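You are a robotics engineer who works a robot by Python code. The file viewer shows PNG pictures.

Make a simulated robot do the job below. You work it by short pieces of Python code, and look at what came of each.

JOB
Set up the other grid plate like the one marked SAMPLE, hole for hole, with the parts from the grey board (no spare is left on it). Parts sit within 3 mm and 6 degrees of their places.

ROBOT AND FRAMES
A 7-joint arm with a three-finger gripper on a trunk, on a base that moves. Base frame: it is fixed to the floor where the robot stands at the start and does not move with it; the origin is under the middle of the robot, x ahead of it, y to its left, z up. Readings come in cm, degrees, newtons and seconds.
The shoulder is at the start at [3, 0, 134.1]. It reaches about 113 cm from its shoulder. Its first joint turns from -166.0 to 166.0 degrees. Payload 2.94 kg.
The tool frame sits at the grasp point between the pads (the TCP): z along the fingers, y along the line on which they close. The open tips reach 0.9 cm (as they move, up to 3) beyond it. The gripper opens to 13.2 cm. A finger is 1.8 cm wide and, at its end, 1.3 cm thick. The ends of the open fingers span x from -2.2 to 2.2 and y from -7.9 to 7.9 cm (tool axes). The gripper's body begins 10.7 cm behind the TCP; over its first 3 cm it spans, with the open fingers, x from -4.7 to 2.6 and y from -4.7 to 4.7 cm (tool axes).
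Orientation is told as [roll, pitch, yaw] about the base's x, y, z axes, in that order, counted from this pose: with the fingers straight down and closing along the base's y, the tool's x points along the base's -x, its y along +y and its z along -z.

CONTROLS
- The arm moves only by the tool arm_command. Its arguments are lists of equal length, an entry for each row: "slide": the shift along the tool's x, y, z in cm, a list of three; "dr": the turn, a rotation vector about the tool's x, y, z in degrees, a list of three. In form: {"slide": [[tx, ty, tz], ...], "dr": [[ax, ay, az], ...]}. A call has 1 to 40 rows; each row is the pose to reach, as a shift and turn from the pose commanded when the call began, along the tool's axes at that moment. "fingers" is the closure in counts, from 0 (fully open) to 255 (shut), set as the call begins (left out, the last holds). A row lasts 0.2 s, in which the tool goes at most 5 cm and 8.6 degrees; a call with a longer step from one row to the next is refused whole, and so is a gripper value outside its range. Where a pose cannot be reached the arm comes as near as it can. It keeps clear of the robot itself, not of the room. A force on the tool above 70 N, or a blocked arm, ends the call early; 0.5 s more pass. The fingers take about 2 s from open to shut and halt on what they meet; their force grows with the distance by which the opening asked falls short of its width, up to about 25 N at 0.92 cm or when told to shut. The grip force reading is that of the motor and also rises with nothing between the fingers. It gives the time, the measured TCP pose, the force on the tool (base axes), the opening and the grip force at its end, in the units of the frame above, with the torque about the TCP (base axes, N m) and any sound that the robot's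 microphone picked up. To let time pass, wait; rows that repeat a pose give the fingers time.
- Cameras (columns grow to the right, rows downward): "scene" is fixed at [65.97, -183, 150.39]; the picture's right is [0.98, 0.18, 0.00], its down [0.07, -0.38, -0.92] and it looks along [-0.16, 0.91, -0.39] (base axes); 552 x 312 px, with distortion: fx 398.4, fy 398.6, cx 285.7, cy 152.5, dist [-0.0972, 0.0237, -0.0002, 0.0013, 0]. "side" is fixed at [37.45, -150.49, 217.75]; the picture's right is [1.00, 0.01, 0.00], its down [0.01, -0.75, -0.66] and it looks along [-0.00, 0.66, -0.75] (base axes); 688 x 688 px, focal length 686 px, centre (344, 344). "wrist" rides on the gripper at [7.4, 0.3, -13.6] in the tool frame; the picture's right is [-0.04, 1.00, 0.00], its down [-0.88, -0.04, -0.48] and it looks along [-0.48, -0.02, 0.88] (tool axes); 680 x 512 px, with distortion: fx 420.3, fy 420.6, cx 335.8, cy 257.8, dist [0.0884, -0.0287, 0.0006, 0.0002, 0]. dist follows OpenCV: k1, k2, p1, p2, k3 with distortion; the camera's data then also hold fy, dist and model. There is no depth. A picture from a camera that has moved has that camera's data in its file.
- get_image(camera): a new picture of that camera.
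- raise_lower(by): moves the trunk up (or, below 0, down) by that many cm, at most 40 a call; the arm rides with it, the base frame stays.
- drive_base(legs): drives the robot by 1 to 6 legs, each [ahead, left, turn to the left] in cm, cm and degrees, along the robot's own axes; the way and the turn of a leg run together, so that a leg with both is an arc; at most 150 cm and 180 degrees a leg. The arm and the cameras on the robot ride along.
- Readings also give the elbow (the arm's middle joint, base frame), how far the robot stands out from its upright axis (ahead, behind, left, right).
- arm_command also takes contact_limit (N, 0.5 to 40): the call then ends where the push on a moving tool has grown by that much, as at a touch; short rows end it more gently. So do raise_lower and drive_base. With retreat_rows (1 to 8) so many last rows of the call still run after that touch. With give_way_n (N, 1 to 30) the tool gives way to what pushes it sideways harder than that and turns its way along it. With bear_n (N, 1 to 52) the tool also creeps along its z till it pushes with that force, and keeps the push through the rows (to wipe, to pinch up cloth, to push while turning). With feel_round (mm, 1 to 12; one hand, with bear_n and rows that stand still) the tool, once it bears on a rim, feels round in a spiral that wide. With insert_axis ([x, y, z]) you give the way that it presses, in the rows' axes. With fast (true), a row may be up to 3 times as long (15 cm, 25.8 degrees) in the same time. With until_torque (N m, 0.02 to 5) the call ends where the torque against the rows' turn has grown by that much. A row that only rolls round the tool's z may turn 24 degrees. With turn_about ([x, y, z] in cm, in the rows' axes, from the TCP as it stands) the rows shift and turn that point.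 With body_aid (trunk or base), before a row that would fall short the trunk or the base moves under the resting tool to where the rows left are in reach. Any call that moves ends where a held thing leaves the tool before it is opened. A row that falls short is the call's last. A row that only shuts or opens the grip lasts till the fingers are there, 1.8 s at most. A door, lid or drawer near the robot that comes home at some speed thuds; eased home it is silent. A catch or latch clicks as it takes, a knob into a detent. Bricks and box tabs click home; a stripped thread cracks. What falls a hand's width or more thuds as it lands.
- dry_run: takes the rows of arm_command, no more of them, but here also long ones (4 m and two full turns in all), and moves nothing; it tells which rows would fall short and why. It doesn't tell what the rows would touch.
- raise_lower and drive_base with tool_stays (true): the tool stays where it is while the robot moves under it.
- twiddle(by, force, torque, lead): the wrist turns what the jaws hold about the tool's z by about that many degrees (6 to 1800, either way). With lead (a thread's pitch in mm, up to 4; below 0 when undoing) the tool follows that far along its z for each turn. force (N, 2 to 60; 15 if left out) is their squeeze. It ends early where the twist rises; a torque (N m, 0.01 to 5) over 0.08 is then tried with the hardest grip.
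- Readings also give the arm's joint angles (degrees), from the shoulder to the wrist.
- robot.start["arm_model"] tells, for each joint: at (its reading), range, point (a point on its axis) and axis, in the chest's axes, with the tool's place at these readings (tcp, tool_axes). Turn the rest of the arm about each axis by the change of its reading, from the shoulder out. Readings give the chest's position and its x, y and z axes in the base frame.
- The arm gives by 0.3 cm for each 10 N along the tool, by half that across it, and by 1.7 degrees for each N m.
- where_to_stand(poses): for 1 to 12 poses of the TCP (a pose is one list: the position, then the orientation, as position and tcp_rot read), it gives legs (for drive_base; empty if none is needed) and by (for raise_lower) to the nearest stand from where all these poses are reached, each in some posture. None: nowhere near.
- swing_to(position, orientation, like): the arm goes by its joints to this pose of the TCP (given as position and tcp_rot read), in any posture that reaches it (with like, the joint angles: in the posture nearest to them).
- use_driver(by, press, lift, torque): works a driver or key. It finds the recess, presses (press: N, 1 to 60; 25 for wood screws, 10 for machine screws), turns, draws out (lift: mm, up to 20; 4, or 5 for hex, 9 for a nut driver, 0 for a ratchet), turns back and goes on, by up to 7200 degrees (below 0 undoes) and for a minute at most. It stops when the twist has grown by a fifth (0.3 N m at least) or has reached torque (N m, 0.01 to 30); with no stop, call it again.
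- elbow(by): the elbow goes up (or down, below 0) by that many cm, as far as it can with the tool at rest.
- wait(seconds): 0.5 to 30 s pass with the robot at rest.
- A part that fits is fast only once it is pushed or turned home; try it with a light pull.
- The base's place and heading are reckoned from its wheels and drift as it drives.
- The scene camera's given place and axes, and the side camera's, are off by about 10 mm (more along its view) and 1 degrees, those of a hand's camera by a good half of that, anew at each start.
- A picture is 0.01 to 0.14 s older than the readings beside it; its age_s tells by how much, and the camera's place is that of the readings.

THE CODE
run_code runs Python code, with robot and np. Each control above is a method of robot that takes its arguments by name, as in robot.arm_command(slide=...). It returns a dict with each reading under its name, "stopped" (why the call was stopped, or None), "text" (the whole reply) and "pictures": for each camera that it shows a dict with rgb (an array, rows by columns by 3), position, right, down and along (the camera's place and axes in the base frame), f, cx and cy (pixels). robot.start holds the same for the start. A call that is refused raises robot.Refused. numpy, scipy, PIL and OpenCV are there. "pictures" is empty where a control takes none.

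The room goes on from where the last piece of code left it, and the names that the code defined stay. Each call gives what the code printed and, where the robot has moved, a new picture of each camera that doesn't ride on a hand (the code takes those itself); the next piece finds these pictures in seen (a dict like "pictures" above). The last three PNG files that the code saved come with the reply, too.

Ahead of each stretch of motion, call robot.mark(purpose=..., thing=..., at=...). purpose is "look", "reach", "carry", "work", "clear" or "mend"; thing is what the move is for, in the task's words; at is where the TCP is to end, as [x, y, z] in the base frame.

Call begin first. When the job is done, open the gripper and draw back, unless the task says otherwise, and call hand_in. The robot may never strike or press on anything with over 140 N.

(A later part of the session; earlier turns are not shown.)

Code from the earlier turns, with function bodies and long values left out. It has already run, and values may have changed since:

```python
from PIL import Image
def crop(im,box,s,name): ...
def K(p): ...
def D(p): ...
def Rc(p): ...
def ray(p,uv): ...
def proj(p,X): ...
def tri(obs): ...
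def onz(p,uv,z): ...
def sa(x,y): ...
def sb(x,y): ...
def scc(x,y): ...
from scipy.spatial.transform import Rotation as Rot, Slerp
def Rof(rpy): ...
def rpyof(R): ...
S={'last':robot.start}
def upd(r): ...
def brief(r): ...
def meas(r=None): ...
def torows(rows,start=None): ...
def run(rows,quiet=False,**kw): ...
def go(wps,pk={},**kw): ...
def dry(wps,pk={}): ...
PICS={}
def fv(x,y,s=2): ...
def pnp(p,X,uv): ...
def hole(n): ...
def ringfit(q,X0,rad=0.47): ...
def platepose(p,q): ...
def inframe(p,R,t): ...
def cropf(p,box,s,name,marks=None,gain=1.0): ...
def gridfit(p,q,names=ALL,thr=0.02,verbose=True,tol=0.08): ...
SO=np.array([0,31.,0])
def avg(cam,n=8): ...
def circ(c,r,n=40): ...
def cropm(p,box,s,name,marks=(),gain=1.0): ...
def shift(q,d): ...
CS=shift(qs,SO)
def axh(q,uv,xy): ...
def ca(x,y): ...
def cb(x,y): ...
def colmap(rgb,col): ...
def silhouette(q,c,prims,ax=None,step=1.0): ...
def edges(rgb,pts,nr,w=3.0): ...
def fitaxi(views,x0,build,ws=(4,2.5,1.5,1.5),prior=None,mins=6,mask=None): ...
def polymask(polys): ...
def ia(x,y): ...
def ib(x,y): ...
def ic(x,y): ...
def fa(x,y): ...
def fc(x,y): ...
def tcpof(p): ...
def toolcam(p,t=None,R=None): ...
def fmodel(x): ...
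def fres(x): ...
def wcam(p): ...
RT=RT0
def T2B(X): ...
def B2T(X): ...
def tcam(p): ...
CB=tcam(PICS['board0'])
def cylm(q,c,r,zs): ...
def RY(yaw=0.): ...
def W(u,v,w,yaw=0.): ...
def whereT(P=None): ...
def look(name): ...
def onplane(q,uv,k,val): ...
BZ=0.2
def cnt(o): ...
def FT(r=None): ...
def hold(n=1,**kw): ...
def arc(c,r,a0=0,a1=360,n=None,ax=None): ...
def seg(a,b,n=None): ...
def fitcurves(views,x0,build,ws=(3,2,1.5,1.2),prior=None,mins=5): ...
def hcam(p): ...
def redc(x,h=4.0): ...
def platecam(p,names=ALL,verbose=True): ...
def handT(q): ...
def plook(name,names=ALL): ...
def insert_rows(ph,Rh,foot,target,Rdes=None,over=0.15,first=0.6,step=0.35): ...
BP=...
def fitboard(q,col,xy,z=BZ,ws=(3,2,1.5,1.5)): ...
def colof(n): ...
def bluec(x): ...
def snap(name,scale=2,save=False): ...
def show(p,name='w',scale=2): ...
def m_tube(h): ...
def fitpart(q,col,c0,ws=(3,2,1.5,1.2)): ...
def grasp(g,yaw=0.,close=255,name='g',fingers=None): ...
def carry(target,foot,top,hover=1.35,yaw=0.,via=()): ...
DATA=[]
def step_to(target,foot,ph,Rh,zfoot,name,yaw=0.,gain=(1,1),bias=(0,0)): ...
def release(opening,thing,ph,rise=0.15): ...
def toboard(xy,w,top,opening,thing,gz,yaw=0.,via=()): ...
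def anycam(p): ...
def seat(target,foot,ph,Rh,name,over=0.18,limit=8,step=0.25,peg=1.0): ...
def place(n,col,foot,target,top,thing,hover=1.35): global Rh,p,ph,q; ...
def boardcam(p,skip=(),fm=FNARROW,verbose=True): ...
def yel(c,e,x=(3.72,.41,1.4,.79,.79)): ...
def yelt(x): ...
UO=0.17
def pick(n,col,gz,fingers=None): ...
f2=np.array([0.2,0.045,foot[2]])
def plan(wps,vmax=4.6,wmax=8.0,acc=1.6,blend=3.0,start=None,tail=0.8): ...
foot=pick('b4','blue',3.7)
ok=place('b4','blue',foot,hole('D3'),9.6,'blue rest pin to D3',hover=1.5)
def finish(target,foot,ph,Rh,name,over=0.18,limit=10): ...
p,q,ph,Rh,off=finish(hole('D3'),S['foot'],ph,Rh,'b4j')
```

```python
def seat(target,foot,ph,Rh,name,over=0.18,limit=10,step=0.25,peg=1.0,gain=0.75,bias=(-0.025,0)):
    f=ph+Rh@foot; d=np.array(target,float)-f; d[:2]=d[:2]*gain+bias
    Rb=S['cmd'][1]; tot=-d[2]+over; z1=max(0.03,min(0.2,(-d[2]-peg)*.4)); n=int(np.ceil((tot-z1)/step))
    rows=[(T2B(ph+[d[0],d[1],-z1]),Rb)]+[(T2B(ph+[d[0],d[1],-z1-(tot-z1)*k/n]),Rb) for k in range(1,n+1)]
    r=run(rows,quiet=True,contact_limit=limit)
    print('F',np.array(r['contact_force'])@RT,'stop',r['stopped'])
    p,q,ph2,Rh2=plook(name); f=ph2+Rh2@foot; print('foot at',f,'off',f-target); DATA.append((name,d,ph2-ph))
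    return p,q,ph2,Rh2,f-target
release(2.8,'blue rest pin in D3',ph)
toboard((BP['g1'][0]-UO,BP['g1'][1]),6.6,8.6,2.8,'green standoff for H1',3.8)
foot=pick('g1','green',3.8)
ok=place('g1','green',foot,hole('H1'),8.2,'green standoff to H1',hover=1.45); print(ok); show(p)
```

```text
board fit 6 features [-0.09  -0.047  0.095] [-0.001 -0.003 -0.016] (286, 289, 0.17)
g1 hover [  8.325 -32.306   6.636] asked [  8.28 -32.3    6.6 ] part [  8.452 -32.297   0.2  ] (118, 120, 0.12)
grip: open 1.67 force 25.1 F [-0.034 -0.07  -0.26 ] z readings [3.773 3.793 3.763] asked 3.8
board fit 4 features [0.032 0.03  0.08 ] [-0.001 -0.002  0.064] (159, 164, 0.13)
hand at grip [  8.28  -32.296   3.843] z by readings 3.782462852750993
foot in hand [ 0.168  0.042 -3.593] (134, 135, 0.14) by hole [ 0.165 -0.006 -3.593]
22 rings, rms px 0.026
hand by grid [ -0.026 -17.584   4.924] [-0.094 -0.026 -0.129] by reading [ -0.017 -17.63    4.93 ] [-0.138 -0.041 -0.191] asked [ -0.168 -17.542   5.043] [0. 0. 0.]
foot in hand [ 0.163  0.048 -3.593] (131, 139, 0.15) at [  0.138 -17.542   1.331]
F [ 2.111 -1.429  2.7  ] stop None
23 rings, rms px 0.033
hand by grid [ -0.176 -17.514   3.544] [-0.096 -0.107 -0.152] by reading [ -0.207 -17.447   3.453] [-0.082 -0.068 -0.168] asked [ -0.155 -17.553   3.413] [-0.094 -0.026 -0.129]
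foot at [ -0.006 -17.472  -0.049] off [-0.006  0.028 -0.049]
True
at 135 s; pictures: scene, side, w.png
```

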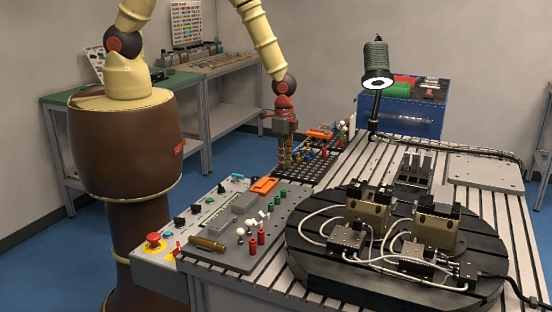

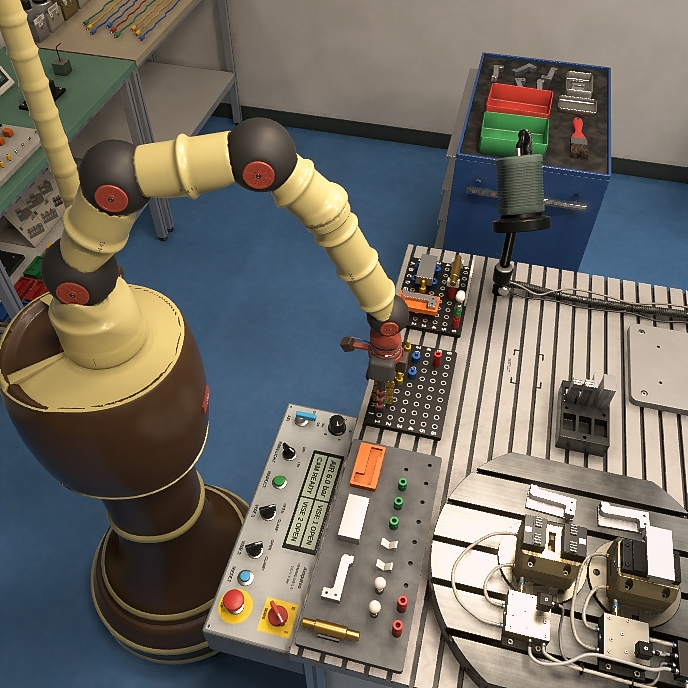

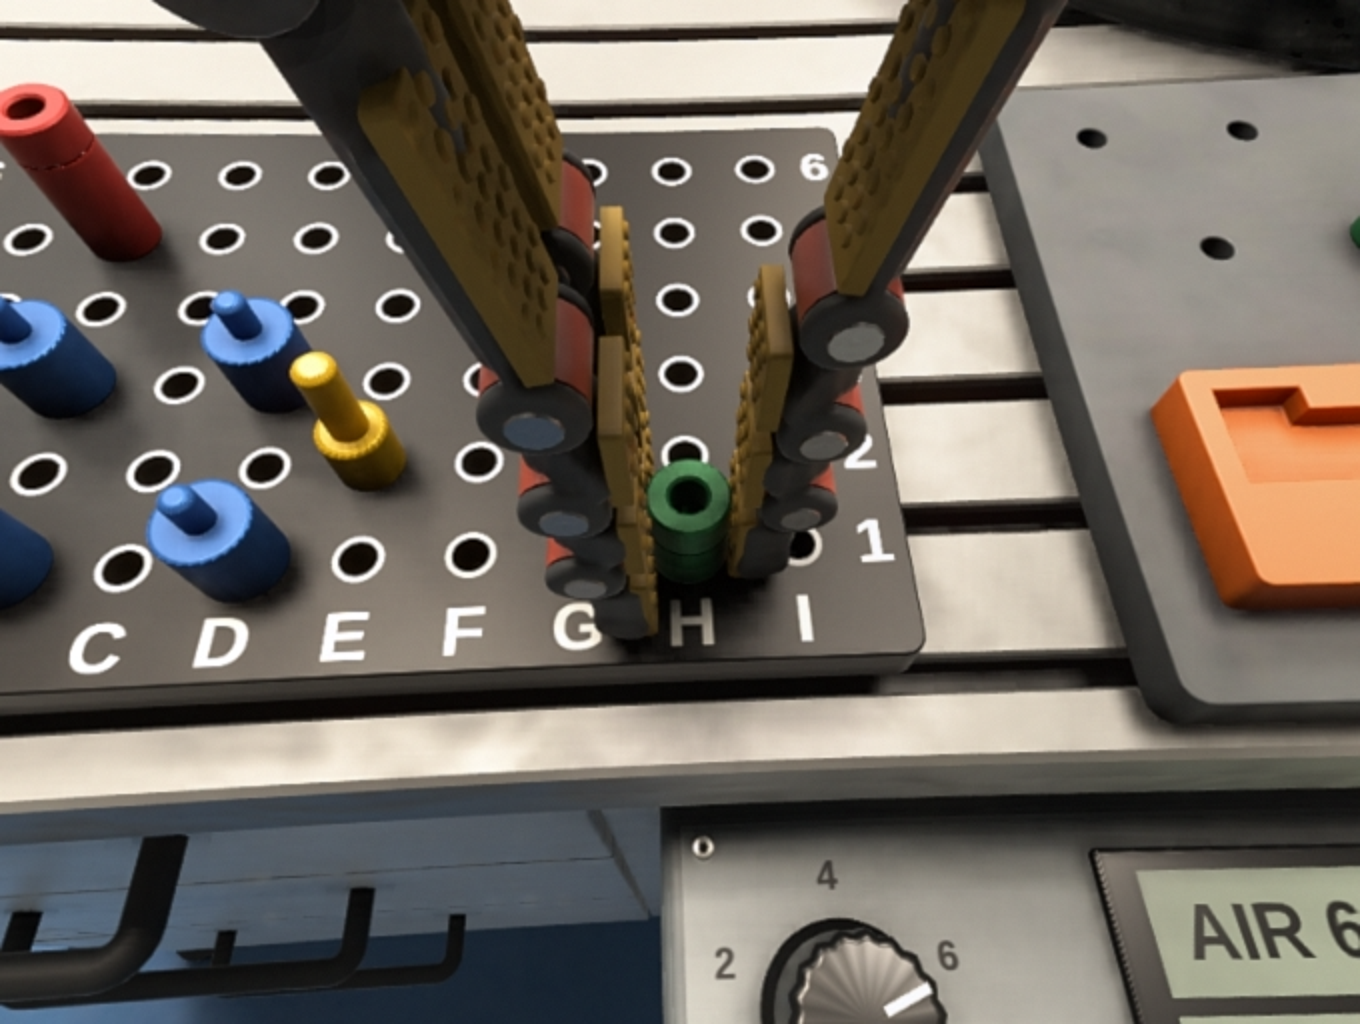

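```python
release(2.8,'green standoff in H1',ph)
toboard((BP['g2'][0]-UO,BP['g2'][1]),6.6,7.6,2.8,'green standoff for H3',3.8)
foot=pick('g2','green',3.8)
ok=place('g2','green',foot,hole('H3'),7.8,'green standoff to H3',hover=1.45); print(ok)
if ok:
    release(2.8,'green standoff in H3',ph)
    toboard((BP['g3'][0]-UO,BP['g3'][1]),6.6,7.6,2.8,'green standoff for G6',3.8)
    foot=pick('g3','green',3.8)
    ok=place('g3','green',foot,hole('G6'),7.8,'green standoff to G6',hover=1.45); print(ok)
show(p)
```

```text
board fit 5 features [-0.034 -0.067  0.195] [-0.003 -0.003  0.123] (222, 228, 0.17)
g2 hover [  8.239 -36.695   6.544] asked [  8.28 -36.7    6.6 ] part [  8.455 -36.697   0.2  ] (126, 126, 0.15)
grip: open 1.68 force 25.3 F [0.08 0.01 0.  ] z readings [3.693 3.713 3.732] asked 3.8
board fit 4 features [-0.102  0.098  0.049] [-0.001 -0.001  0.06 ] (152, 161, 0.13)
hand at grip [  8.23  -36.698   3.781] z by readings 3.7346877702493275
foot in hand [ 0.197  0.045 -3.539] (135, 135, 0.14) by hole [ 0.211  0.004 -3.539]
27 rings, rms px 0.024
hand by grid [  4.894 -17.563   5.127] [ 0.378 -0.189 -0.126] by reading [  5.052 -17.522   5.109] [ 0.435 -0.212 -0.199] asked [  4.803 -17.545   4.989] [0. 0. 0.]
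foot in hand [ 0.186  0.048 -3.539] (129, 139, 0.21) at [  5.091 -17.492   1.59 ]
F [-0.461  0.606  2.3  ] stop None
27 rings, rms px 0.032
hand by grid [  4.795 -17.597   3.488] [ 0.406 -0.213 -0.137] by reading [  4.769 -17.557   3.446] [ 0.355 -0.188 -0.259] asked [  4.8   -17.569   3.357] [ 0.378 -0.189 -0.126]
foot at [  4.995 -17.524  -0.049] off [-0.005 -0.024 -0.049]
True
board fit 6 features [0.071 0.067 0.127] [ 0.002 -0.004 -0.056] (211, 213, 0.17)
g3 hover [  8.351 -41.04    6.465] asked [  8.28 -41.1    6.6 ] part [  8.476 -41.095   0.2  ] (118, 120, 0.16)
grip: open 1.73 force 24.7 F [-0.243  0.063 -0.26 ] z readings [3.753 3.883 3.768] asked 3.8
board fit 5 features [-0.056 -0.01   0.086] [-0.001 -0.001  0.034] (151, 153, 0.11)
hand at grip [  8.154 -41.159   3.854] z by readings 3.801229613582472
foot in hand [ 0.304  0.027 -3.608] (128, 128, 0.15) by hole [ 0.294  0.048 -3.608]
25 rings, rms px 0.035
hand by grid [ 12.439 -15.098   4.993] [-0.145  0.023 -0.15 ] by reading [ 12.571 -15.067   4.908] [-0.056 -0.031 -0.162] asked [ 12.196 -15.027   5.058] [0. 0. 0.]
foot in hand [ 0.303  0.028 -3.608] (135, 139, 0.11) at [ 12.741 -15.08    1.385]
F [ 0.68  -0.654  1.7  ] stop None
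25 rings, rms px 0.047
hand by grid [ 12.18  -15.01    3.609] [-0.168  0.029 -0.145] by reading [ 12.257 -14.976   3.54 ] [-0.17   0.035 -0.18 ] asked [ 12.234 -15.038   3.428] [-0.145  0.023 -0.15 ]
foot at [ 12.481 -14.993   0.   ] off [-0.019  0.007  0.   ]
True
at 162 s; pictures: scene, side, w.png
```

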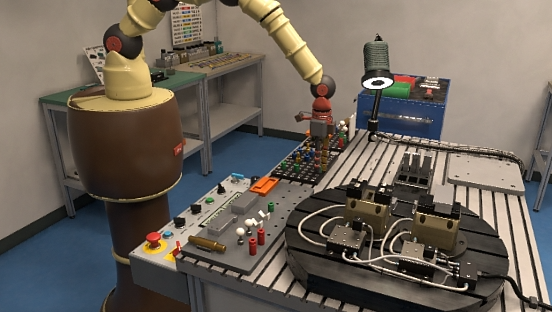

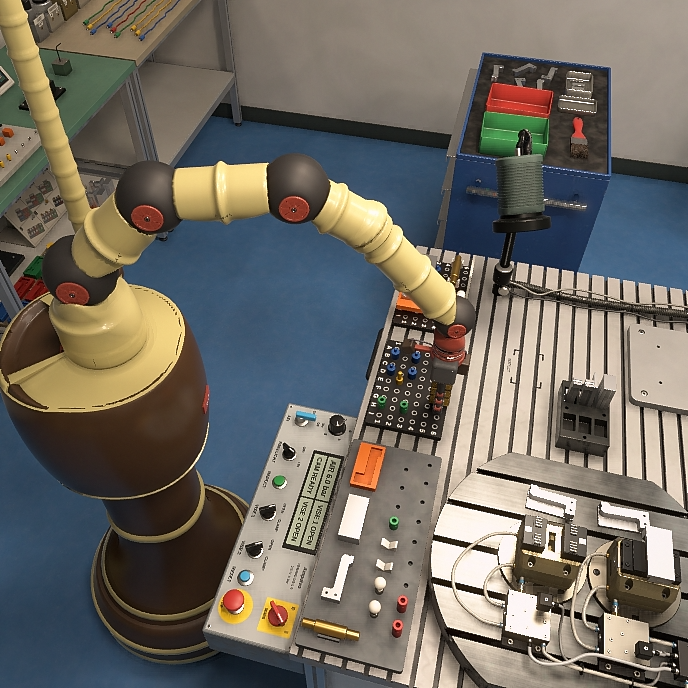

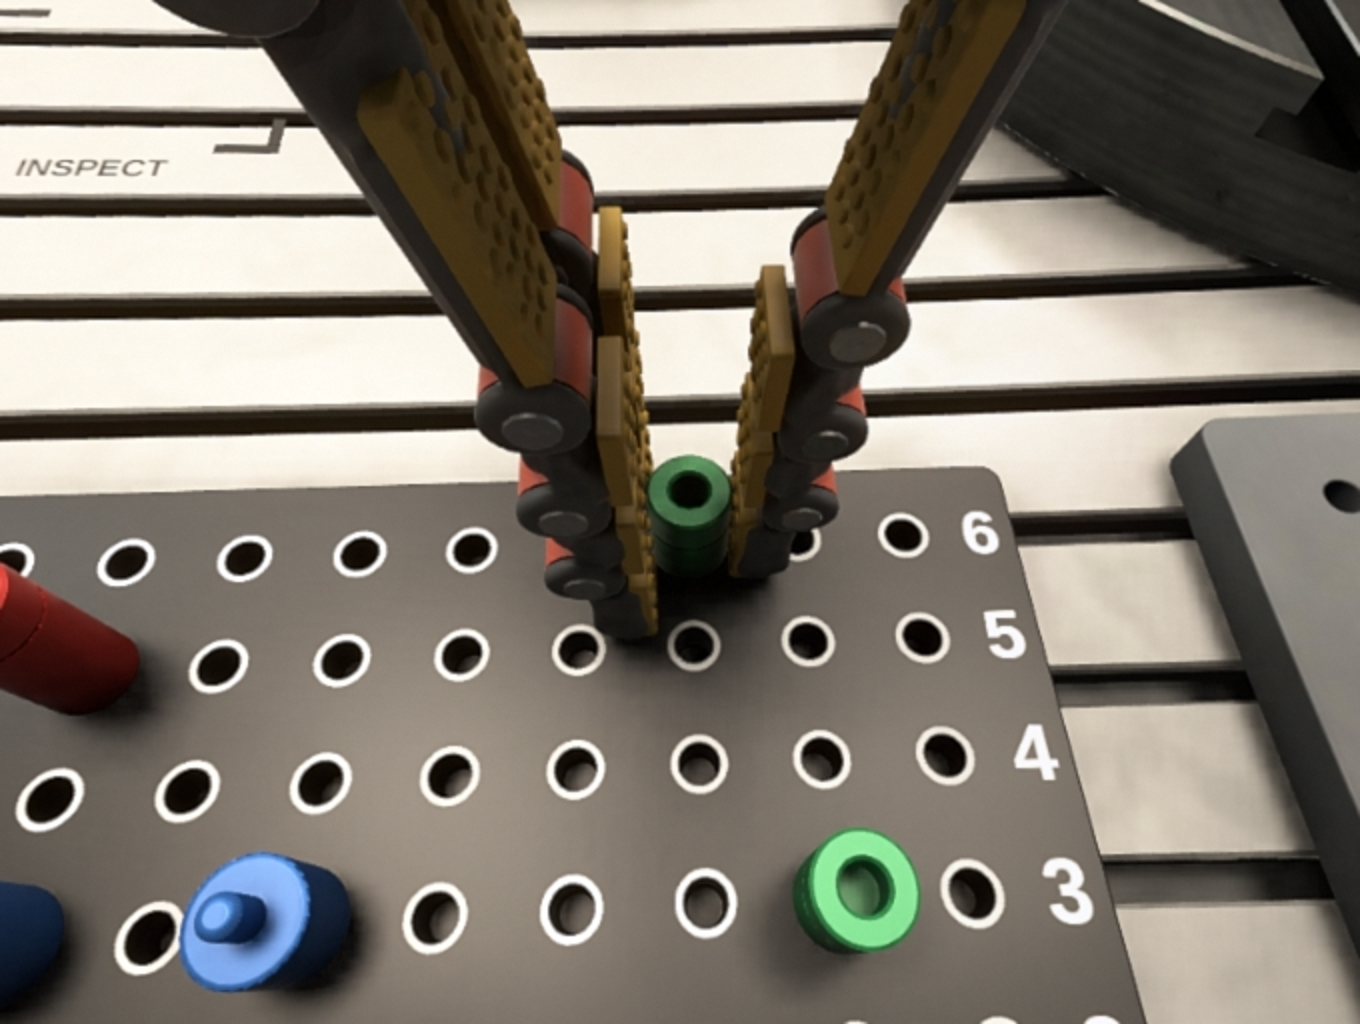

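```python
release(2.8,'green standoff in G6',ph)
toboard((BP['r2'][0]-UO,BP['r2'][1]),8.3,8.3,2.8,'red standoff for E5',4.7)
foot=pick('r2','red',4.7)
ok=place('r2','red',foot,hole('E5'),9.4,'red standoff to E5',hover=1.45); print(ok)
if ok:
    release(2.8,'red standoff in E5',ph)
    toboard((BP['r3'][0]-UO,BP['r3'][1]),8.6,8.8,2.8,'red standoff for I6',4.7)
    foot=pick('r3','red',4.7)
    ok=place('r3','red',foot,hole('I6'),8.4,'red standoff to I6',hover=1.45); print(ok)
show(p)
```

```text
board fit 4 features [-0.011  0.008  0.125] [ 0.001 -0.    -0.021] (151, 155, 0.1)
r2 hover [ 12.689 -60.966   8.055] asked [ 12.88 -60.9    8.3 ] part [ 13.054 -60.895   0.2  ] (126, 129, 0.08)
grip: open 1.74 force 25.0 F [ 0.007 -0.112  0.05 ] z readings [4.643 4.653 4.52 ] asked 4.7
board fit 3 features [-0.071  0.1    0.158] [ 0.002 -0.    -0.088] (97, 99, 0.09)
hand at grip [ 12.987 -60.841   4.678] z by readings 4.629066627341312
foot in hand [ 0.046  0.086 -4.433] (125, 127, 0.11) by hole [ 0.059 -0.071 -4.433]
31 rings, rms px 0.041
hand by grid [ 10.116 -10.081   5.919] [-0.138  0.171 -0.145] by reading [ 10.16  -10.126   5.825] [-0.098  0.147 -0.249] asked [  9.954 -10.086   5.883] [0. 0. 0.]
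foot in hand [ 0.053  0.079 -4.433] (124, 139, 0.13) at [ 10.156 -10.013   1.485]
F [-0.365  1.455  3.4  ] stop None
30 rings, rms px 0.042
hand by grid [  9.949 -10.027   4.427] [ 0.015  0.105 -0.151] by reading [  9.916 -10.035   4.415] [-0.02   0.063 -0.219] asked [  9.974 -10.071   4.254] [-0.138  0.171 -0.145]
foot at [ 9.994 -9.948 -0.006] off [-0.006  0.052 -0.006]
True
board fit 4 features [-0.092 -0.042  0.121] [ 0.001 -0.    -0.063] (129, 130, 0.08)
r3 hover [ 12.946 -65.302   8.579] asked [ 12.88 -65.3    8.6 ] part [ 13.055 -65.297   0.2  ] (119, 126, 0.11)
grip: open 1.67 force 24.9 F [ 0.05   0.621 -0.07 ] z readings [4.603 4.613 4.488] asked 4.7
board fit 2 features [ 0.055 -0.026  0.107] [ 0.    -0.     0.032] (60, 60, 0.06)
hand at grip [ 12.957 -65.388   4.595] z by readings 4.60113079068526
foot in hand [ 0.152  0.038 -4.378] (118, 128, 0.09) by hole [ 0.113  0.069 -4.378]
17 rings, rms px 0.024
hand by grid [ 12.248 -20.006   5.621] [-0.42  -0.257  0.288] by reading [ 12.24  -20.034   5.502] [-0.458 -0.271  0.322] asked [ 12.348 -20.038   5.828] [0. 0. 0.]
foot in hand [ 0.157  0.047 -4.378] (129, 139, 0.1) at [ 12.425 -19.99    1.244]
F [0.46  1.456 4.9  ] stop None
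16 rings, rms px 0.027
hand by grid [ 12.281 -20.051   4.393] [-0.329 -0.394 -0.199] by reading [ 12.274 -20.069   4.279] [-0.392 -0.412 -0.237] asked [ 12.279 -20.013   4.197] [-0.42  -0.257  0.288]
foot at [ 12.469 -20.03    0.016] off [-0.031 -0.03   0.016]
True
at 192 s; pictures: scene, side, w.png
```

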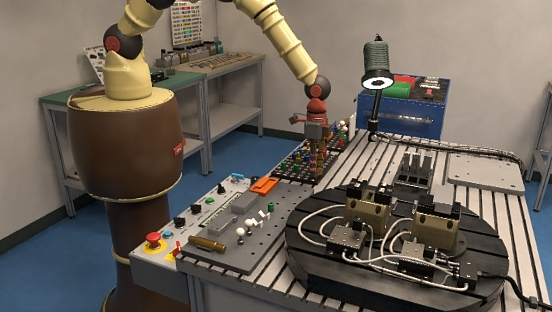

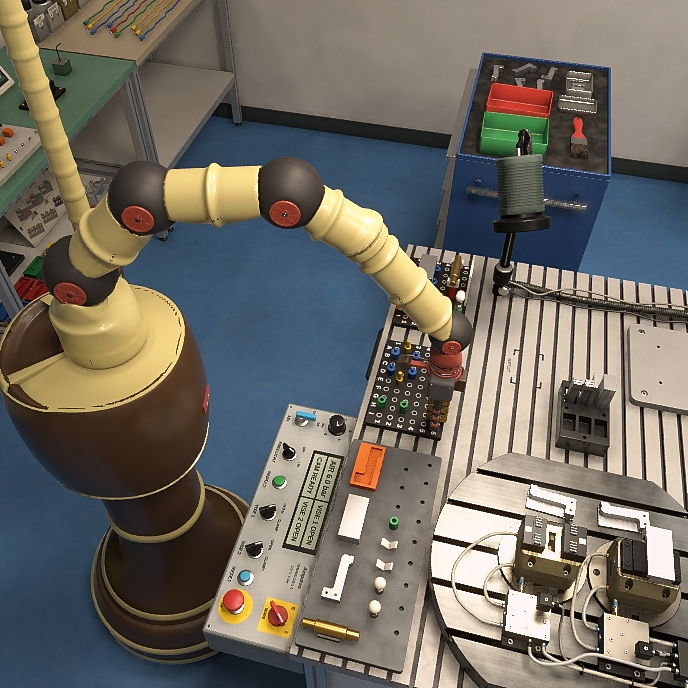

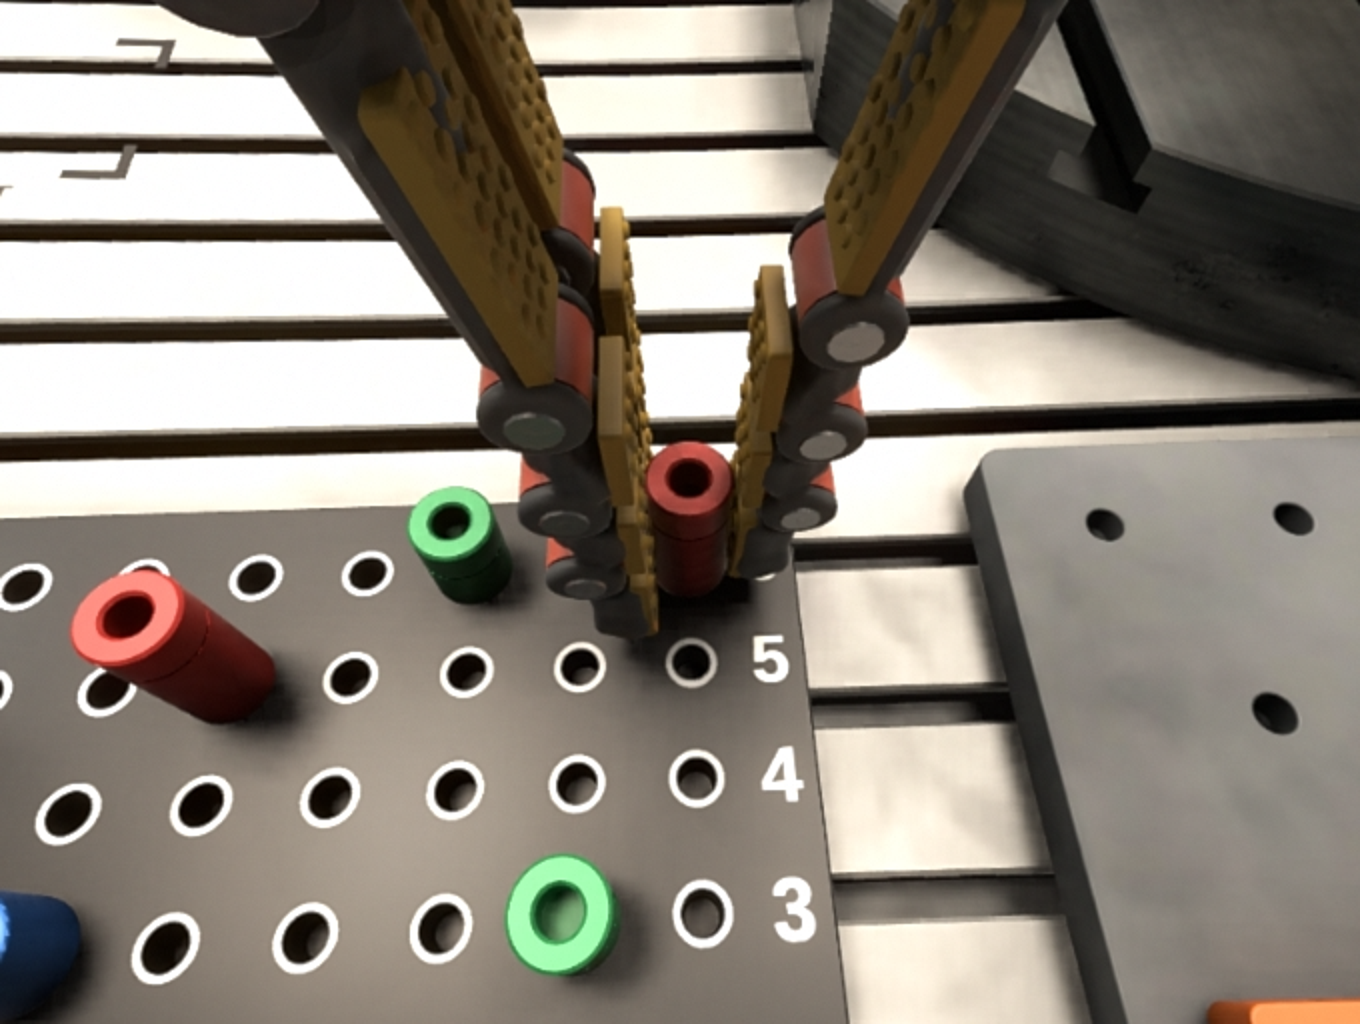

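```python
release(2.8,'red standoff in I6',ph)
toboard((BP['g4'][0]-UO,BP['g4'][1]),6.6,8.6,2.8,'green standoff for the top of I6',3.8)
foot=pick('g4','green',3.85)
ok=place('g4','green',foot,hole('I6')+[-0.015,-0.01,4.0],10.6,'green standoff onto the red one at I6',hover=1.45); print(ok)
show(p)
```

```text
board fit 7 features [-0.065  0.04   0.037] [ 0.    -0.002 -0.062] (228, 234, 0.1)
g4 hover [  8.413 -45.452   6.453] asked [  8.28 -45.5    6.6 ] part [  8.474 -45.498   0.2  ] (116, 119, 0.15)
grip: open 1.71 force 24.0 F [ 0.128  0.187 -0.17 ] z readings [3.943 3.893 3.776] asked 3.85
board fit 6 features [-0.005 -0.009  0.104] [ 0.001 -0.001  0.095] (180, 180, 0.09)
hand at grip [  8.188 -45.591   3.881] z by readings 3.865749518356535
foot in hand [ 0.261  0.021 -3.654] (115, 120, 0.17) by hole [ 0.259  0.073 -3.654]
20 rings, rms px 0.019
hand by grid [ 12.237 -19.961   8.964] [-0.443  0.021 -0.186] by reading [ 12.213 -19.915   8.959] [-0.454  0.06  -0.23 ] asked [ 12.224 -20.031   9.104] [0. 0. 0.]
foot in hand [ 0.259  0.025 -3.654] (136, 139, 0.11) at [ 12.495 -19.965   5.31 ]
F [-0.971  0.581  2.8  ] stop None
19 rings, rms px 0.020
hand by grid [ 12.202 -20.074   7.643] [-0.422 -0.02  -0.168] by reading [ 12.227 -20.092   7.56 ] [-0.348 -0.035 -0.183] asked [ 12.205 -19.995   7.474] [-0.443  0.021 -0.186]
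foot at [ 12.462 -20.077   3.989] off [-0.023 -0.067 -0.011]
True
at 205 s; pictures: scene, side, w.png
```

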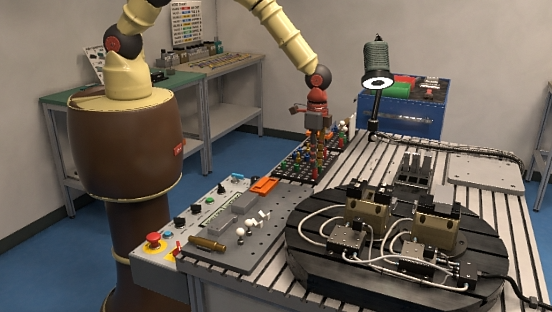

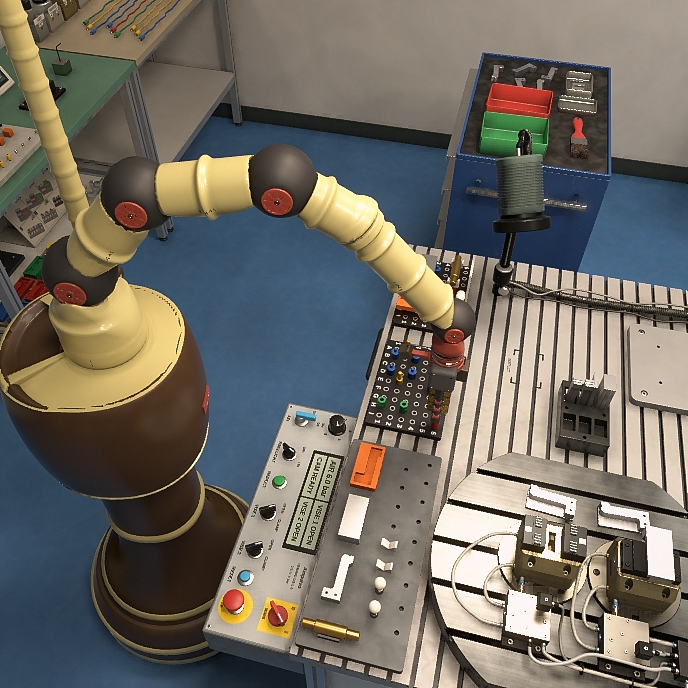

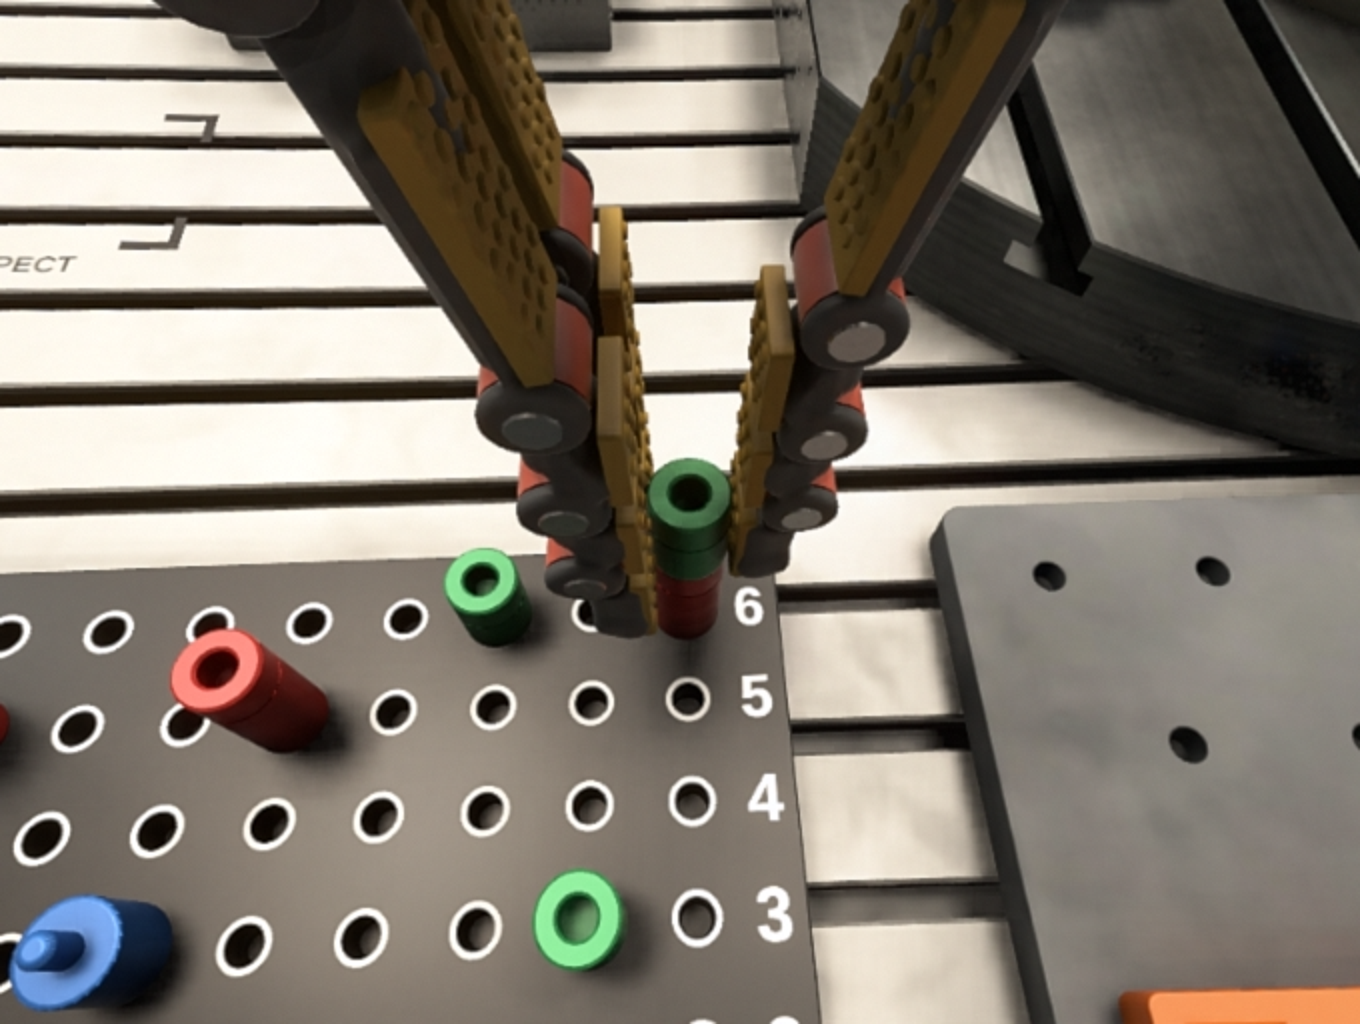

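```python
qa=boardcam(PICS['g4h']); qb=boardcam(PICS['r2h']); qc=boardcam(PICS['r3g'])
show(PICS['g4h'],'a');show(PICS['r2h'],'b')
cropf(CS,(350,320,680,500),8,'c.png',gain=1.2);
```

```text
board fit 7 features [-0.061  0.04   0.037] [ 0.     0.    -0.059] (180, 181, 0.08)
board fit 4 features [0.    0.014 0.111] [ 0.    -0.     0.002] (68, 69, 0.07)
board fit 3 features [ 0.055 -0.026  0.107] [ 0.    -0.     0.032] (60, 60, 0.06)
at 205 s; pictures: a.png, b.png, c.png
```

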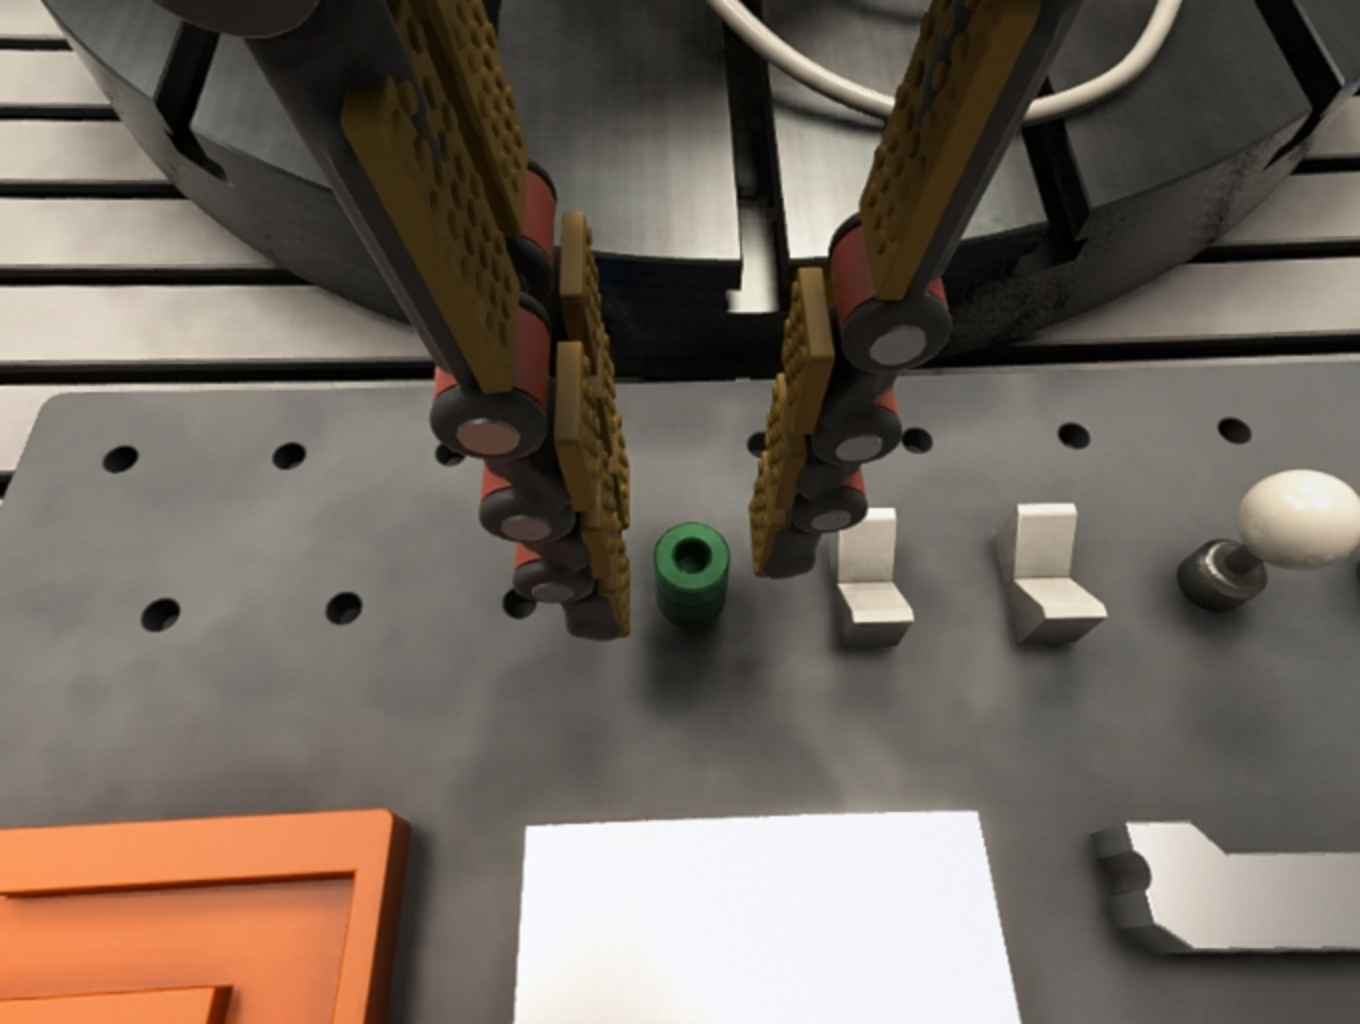

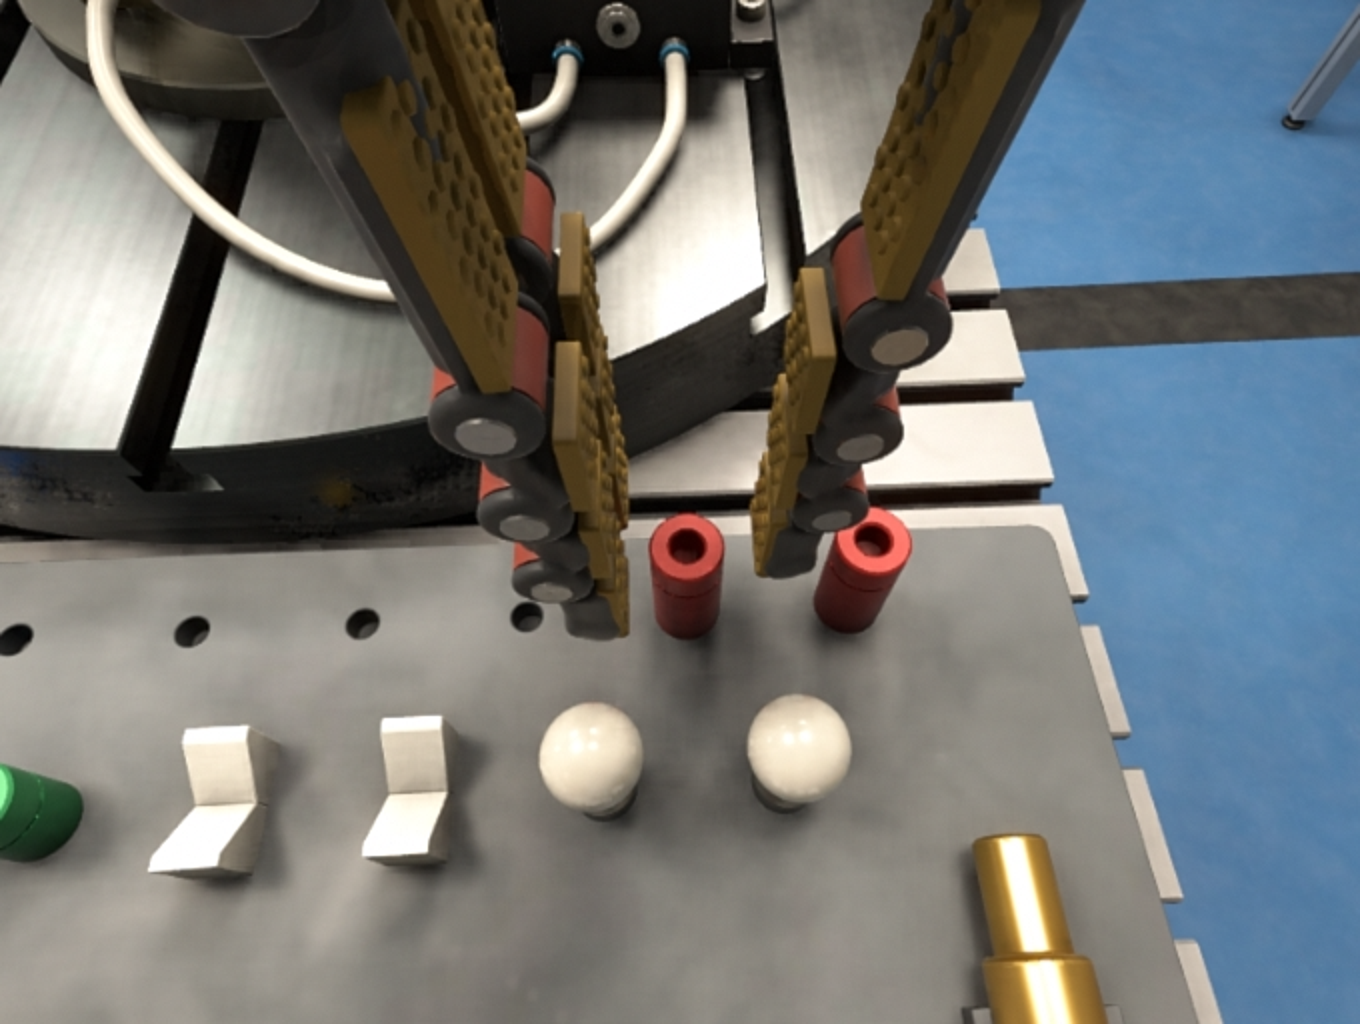

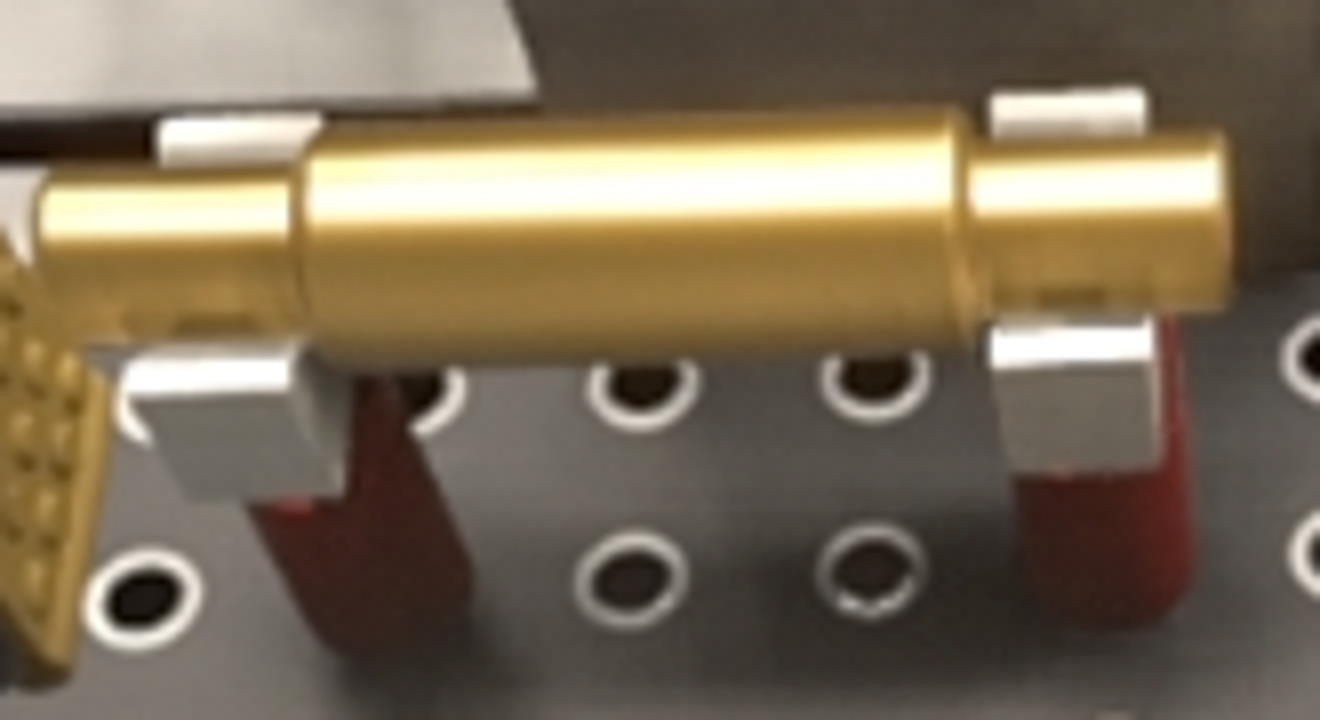

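```python
print(tri([(qa,fv(1018,505)),(qb,fv(383,719))]),tri([(qa,fv(1074,504)),(qb,fv(441,717))]),tri([(qa,fv(1014,579)),(qb,fv(388,794))]),tri([(qa,fv(1106,615)),(qb,fv(426,853))]),tri([(qa,fv(1046,617)),(qb,fv(363,855))]),tri([(qa,fv(1078,641)),(qb,fv(443,862))]),sep='\n')
def vmod(c,yaw,s,tilt=(0,0),bottom=True):
    a,b,H,hb,t=s; R=Rot.from_euler('xyz',[tilt[0],tilt[1],yaw],degrees=True).as_matrix()
    L=[((a,-t*.8,H),(a,t*.8,H),14),((-a,-t*.8,H),(-a,t*.8,H),14),((0,-t*.8,hb),(0,t*.8,hb),14)]
    if bottom: L+=[((-a,-t*.8,0),(-a,t*.8,0),14)]
    for sg in (1,-1):
        for e in (1,-1): L.append(((e*b*.1,sg*t,hb+.1*(H-hb)),(e*b*.9,sg*t,hb+.9*(H-hb)),14))
    return [np.array(c)+seg(p0,p1,n)@R.T for p0,p1,n in L]
for n in ('v1','v2'):
    x,st=fitcurves([qa,qb] if n=='v2' else [qb,CB],[*BP[n],0,1.5,1.25,2.0,0.75,.6],lambda x:vmod([x[0],x[1],BZ],x[2]*20,x[3:]),ws=(3,2,1.5,1.2)); print(n,x,st)
    if n=='v2': VS=x[3:].copy(); xv=x
a=cropf(qa,(960,480,1140,660),8,'a.png',[proj(qa,c) for c in vmod([xv[0],xv[1],BZ],xv[2]*20,VS)])
b=cropf(qb,(330,700,510,880),8,'a.png',[proj(qb,c) for c in vmod([xv[0],xv[1],BZ],xv[2]*20,VS)])
Image.fromarray(np.hstack([a,b])).save('a.png')
def cc(x,y): return fv(350+(x+.5)/4-.5,320+(y+.5)/4-.5)
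# shaft on the sample: ends and shoulders on its top-front line
for nm,uv in [('left end',cc(36,255)),('left shoulder',cc(297,250)),('right shoulder',cc(966,215)),('right end',cc(1231,215))]:
    d=ray(CS,uv)[0]; print(nm,[ (onplane(CS,uv,0,10-k*0.55)-SO) for k in (0,0.8,1.1)])
```

```text
(array([  9.909, -53.629,   2.015]), [array([0. , 0.1]), array([-0. , -0.1])])
(array([  9.879, -54.972,   2.039]), [array([0., 0.]), array([-0., -0.])])
(array([  8.439, -53.605,   0.852]), [array([0.1, 0.2]), array([-0.1, -0.2])])
(array([  6.968, -54.963,   2.019]), [array([-0.2, -0.4]), array([0.1, 0.4])])
(array([  6.989, -53.62 ,   1.984]), [array([0.1, 0.2]), array([-0. , -0.2])])
(array([  6.932, -54.953,   0.443]), [array([0.1, 0.3]), array([-0.1, -0.3])])
v1 [  8.459 -49.832  -0.021   1.5     1.412   1.869   0.506   0.707] (182, 224, 0.16)
v2 [  8.45  -54.289   0.004   1.493   1.201   1.797   0.599   0.697] (212, 224, 0.11)
left end [array([10.   , -0.882,  5.777]), array([ 9.56 , -1.133,  6.349]), array([ 9.395, -1.227,  6.563])]
left shoulder [array([10.   , -3.132,  5.745]), array([ 9.56 , -3.33 ,  6.317]), array([ 9.395, -3.404,  6.532])]
right shoulder [array([10.   , -9.084,  5.951]), array([ 9.56 , -9.143,  6.518]), array([ 9.395, -9.165,  6.731])]
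right end [array([ 10.   , -11.455,   5.819]), array([  9.56 , -11.458,   6.389]), array([  9.395, -11.459,   6.603])]
at 205 s; pictures: a.png
```

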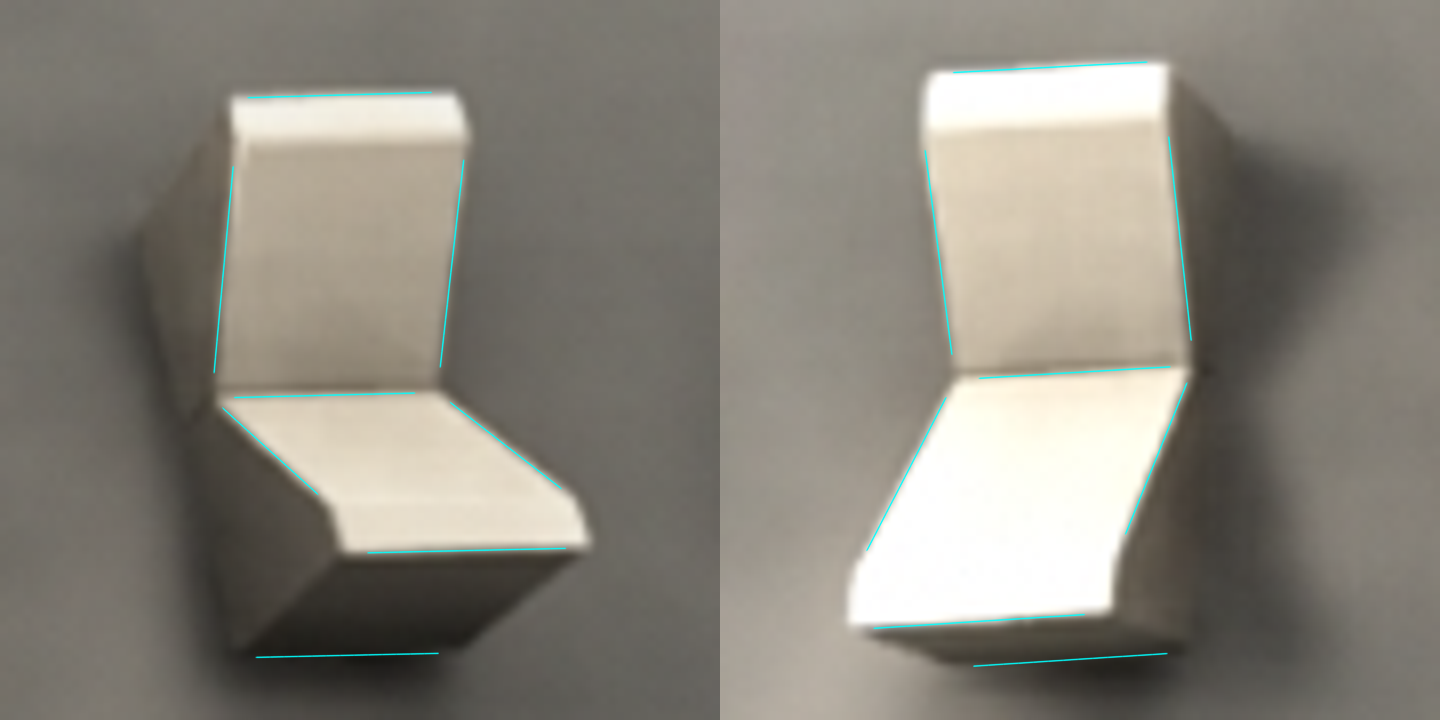

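```python
VS=np.array([1.495,1.2,1.8,0.6,0.7])
def fitV(q,c0,yaw0=0.,held=True):
    def b(x):
        c=vmod([x[0],x[1],c0[2]],x[2]*20,VS,(0,x[3]*20))
        return c
    x,st=fitcurves([q],[c0[0],c0[1],yaw0/20,0],b,ws=(3,2,1.5,1.2),prior=[1,1,.3,.02 if held else .002]); return np.r_[x[:2],c0[2]],x[2:]*20,st
release(2.6,'green standoff on I6',ph)
toboard((BP['v1'][0]-UO,BP['v1'][1]),6.2,10.8,2.3,'V-block for B5',3.55)
p=snap('v1h'); q=boardcam(p); c,a,st=fitV(q,[*BP['v1'],BZ],held=False); print(c,a,st)
foot=pick('v1','V',3.58)
foot,a,st=fitV(hcam(PICS['v1g']),foot); print('in hand',foot,a,st,S['known'])
robot.mark(purpose='carry',thing='V-block onto the red standoff at B5',at=list(map(float,T2B(hole('B5')+[0,0,4]-foot))))
carry(hole('B5')+[0,0,4],foot,10.8,1.5)
p,q,ph,Rh=plook('v1p')
f2,a,st=fitV(hcam(p),foot); print('in hand',f2,a,st,'at',ph+Rh@f2)
show(p);cropf(p,(590,430,800,650),8,'a.png',[proj(hcam(p),c) for c in vmod(f2,a[0],VS,(0,a[1]))],gain=1.4);
```

```text
board fit 6 features [ 0.122 -0.087 -0.007] [-0.001 -0.     0.001] (180, 180, 0.06)
[  8.461 -49.903   0.2  ] [-0.091  0.002] (96, 100, 0.15)
board fit 6 features [ 0.122 -0.087 -0.007] [-0.001 -0.     0.   ] (180, 180, 0.06)
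grip: open 1.39 force 25.1 F [-0.078  0.187  0.71 ] z readings [3.693 3.693 3.602] asked 3.58
board fit 6 features [-0.047 -0.049  0.045] [-0.001  0.     0.021] (180, 180, 0.06)
hand at grip [  8.254 -49.957   3.647] z by readings 3.6421366838008216
in hand [ 0.192 -0.015 -3.425] [-0.027  0.069] (98, 112, 0.19) [ 0.186  0.038 -3.425]
28 rings, rms px 0.036
hand by grid [ 9.824 -2.503  8.916] [-0.014  0.123 -0.165] by reading [ 9.741 -2.537  8.768] [-0.03   0.04  -0.224] asked [ 9.808 -2.485  8.925] [0. 0. 0.]
in hand [ 0.199 -0.012 -3.425] [-0.531  0.06 ] (100, 111, 0.15) at [10.016 -2.516  5.49 ]
at 218 s; pictures: scene, side, w.png, a.png
```

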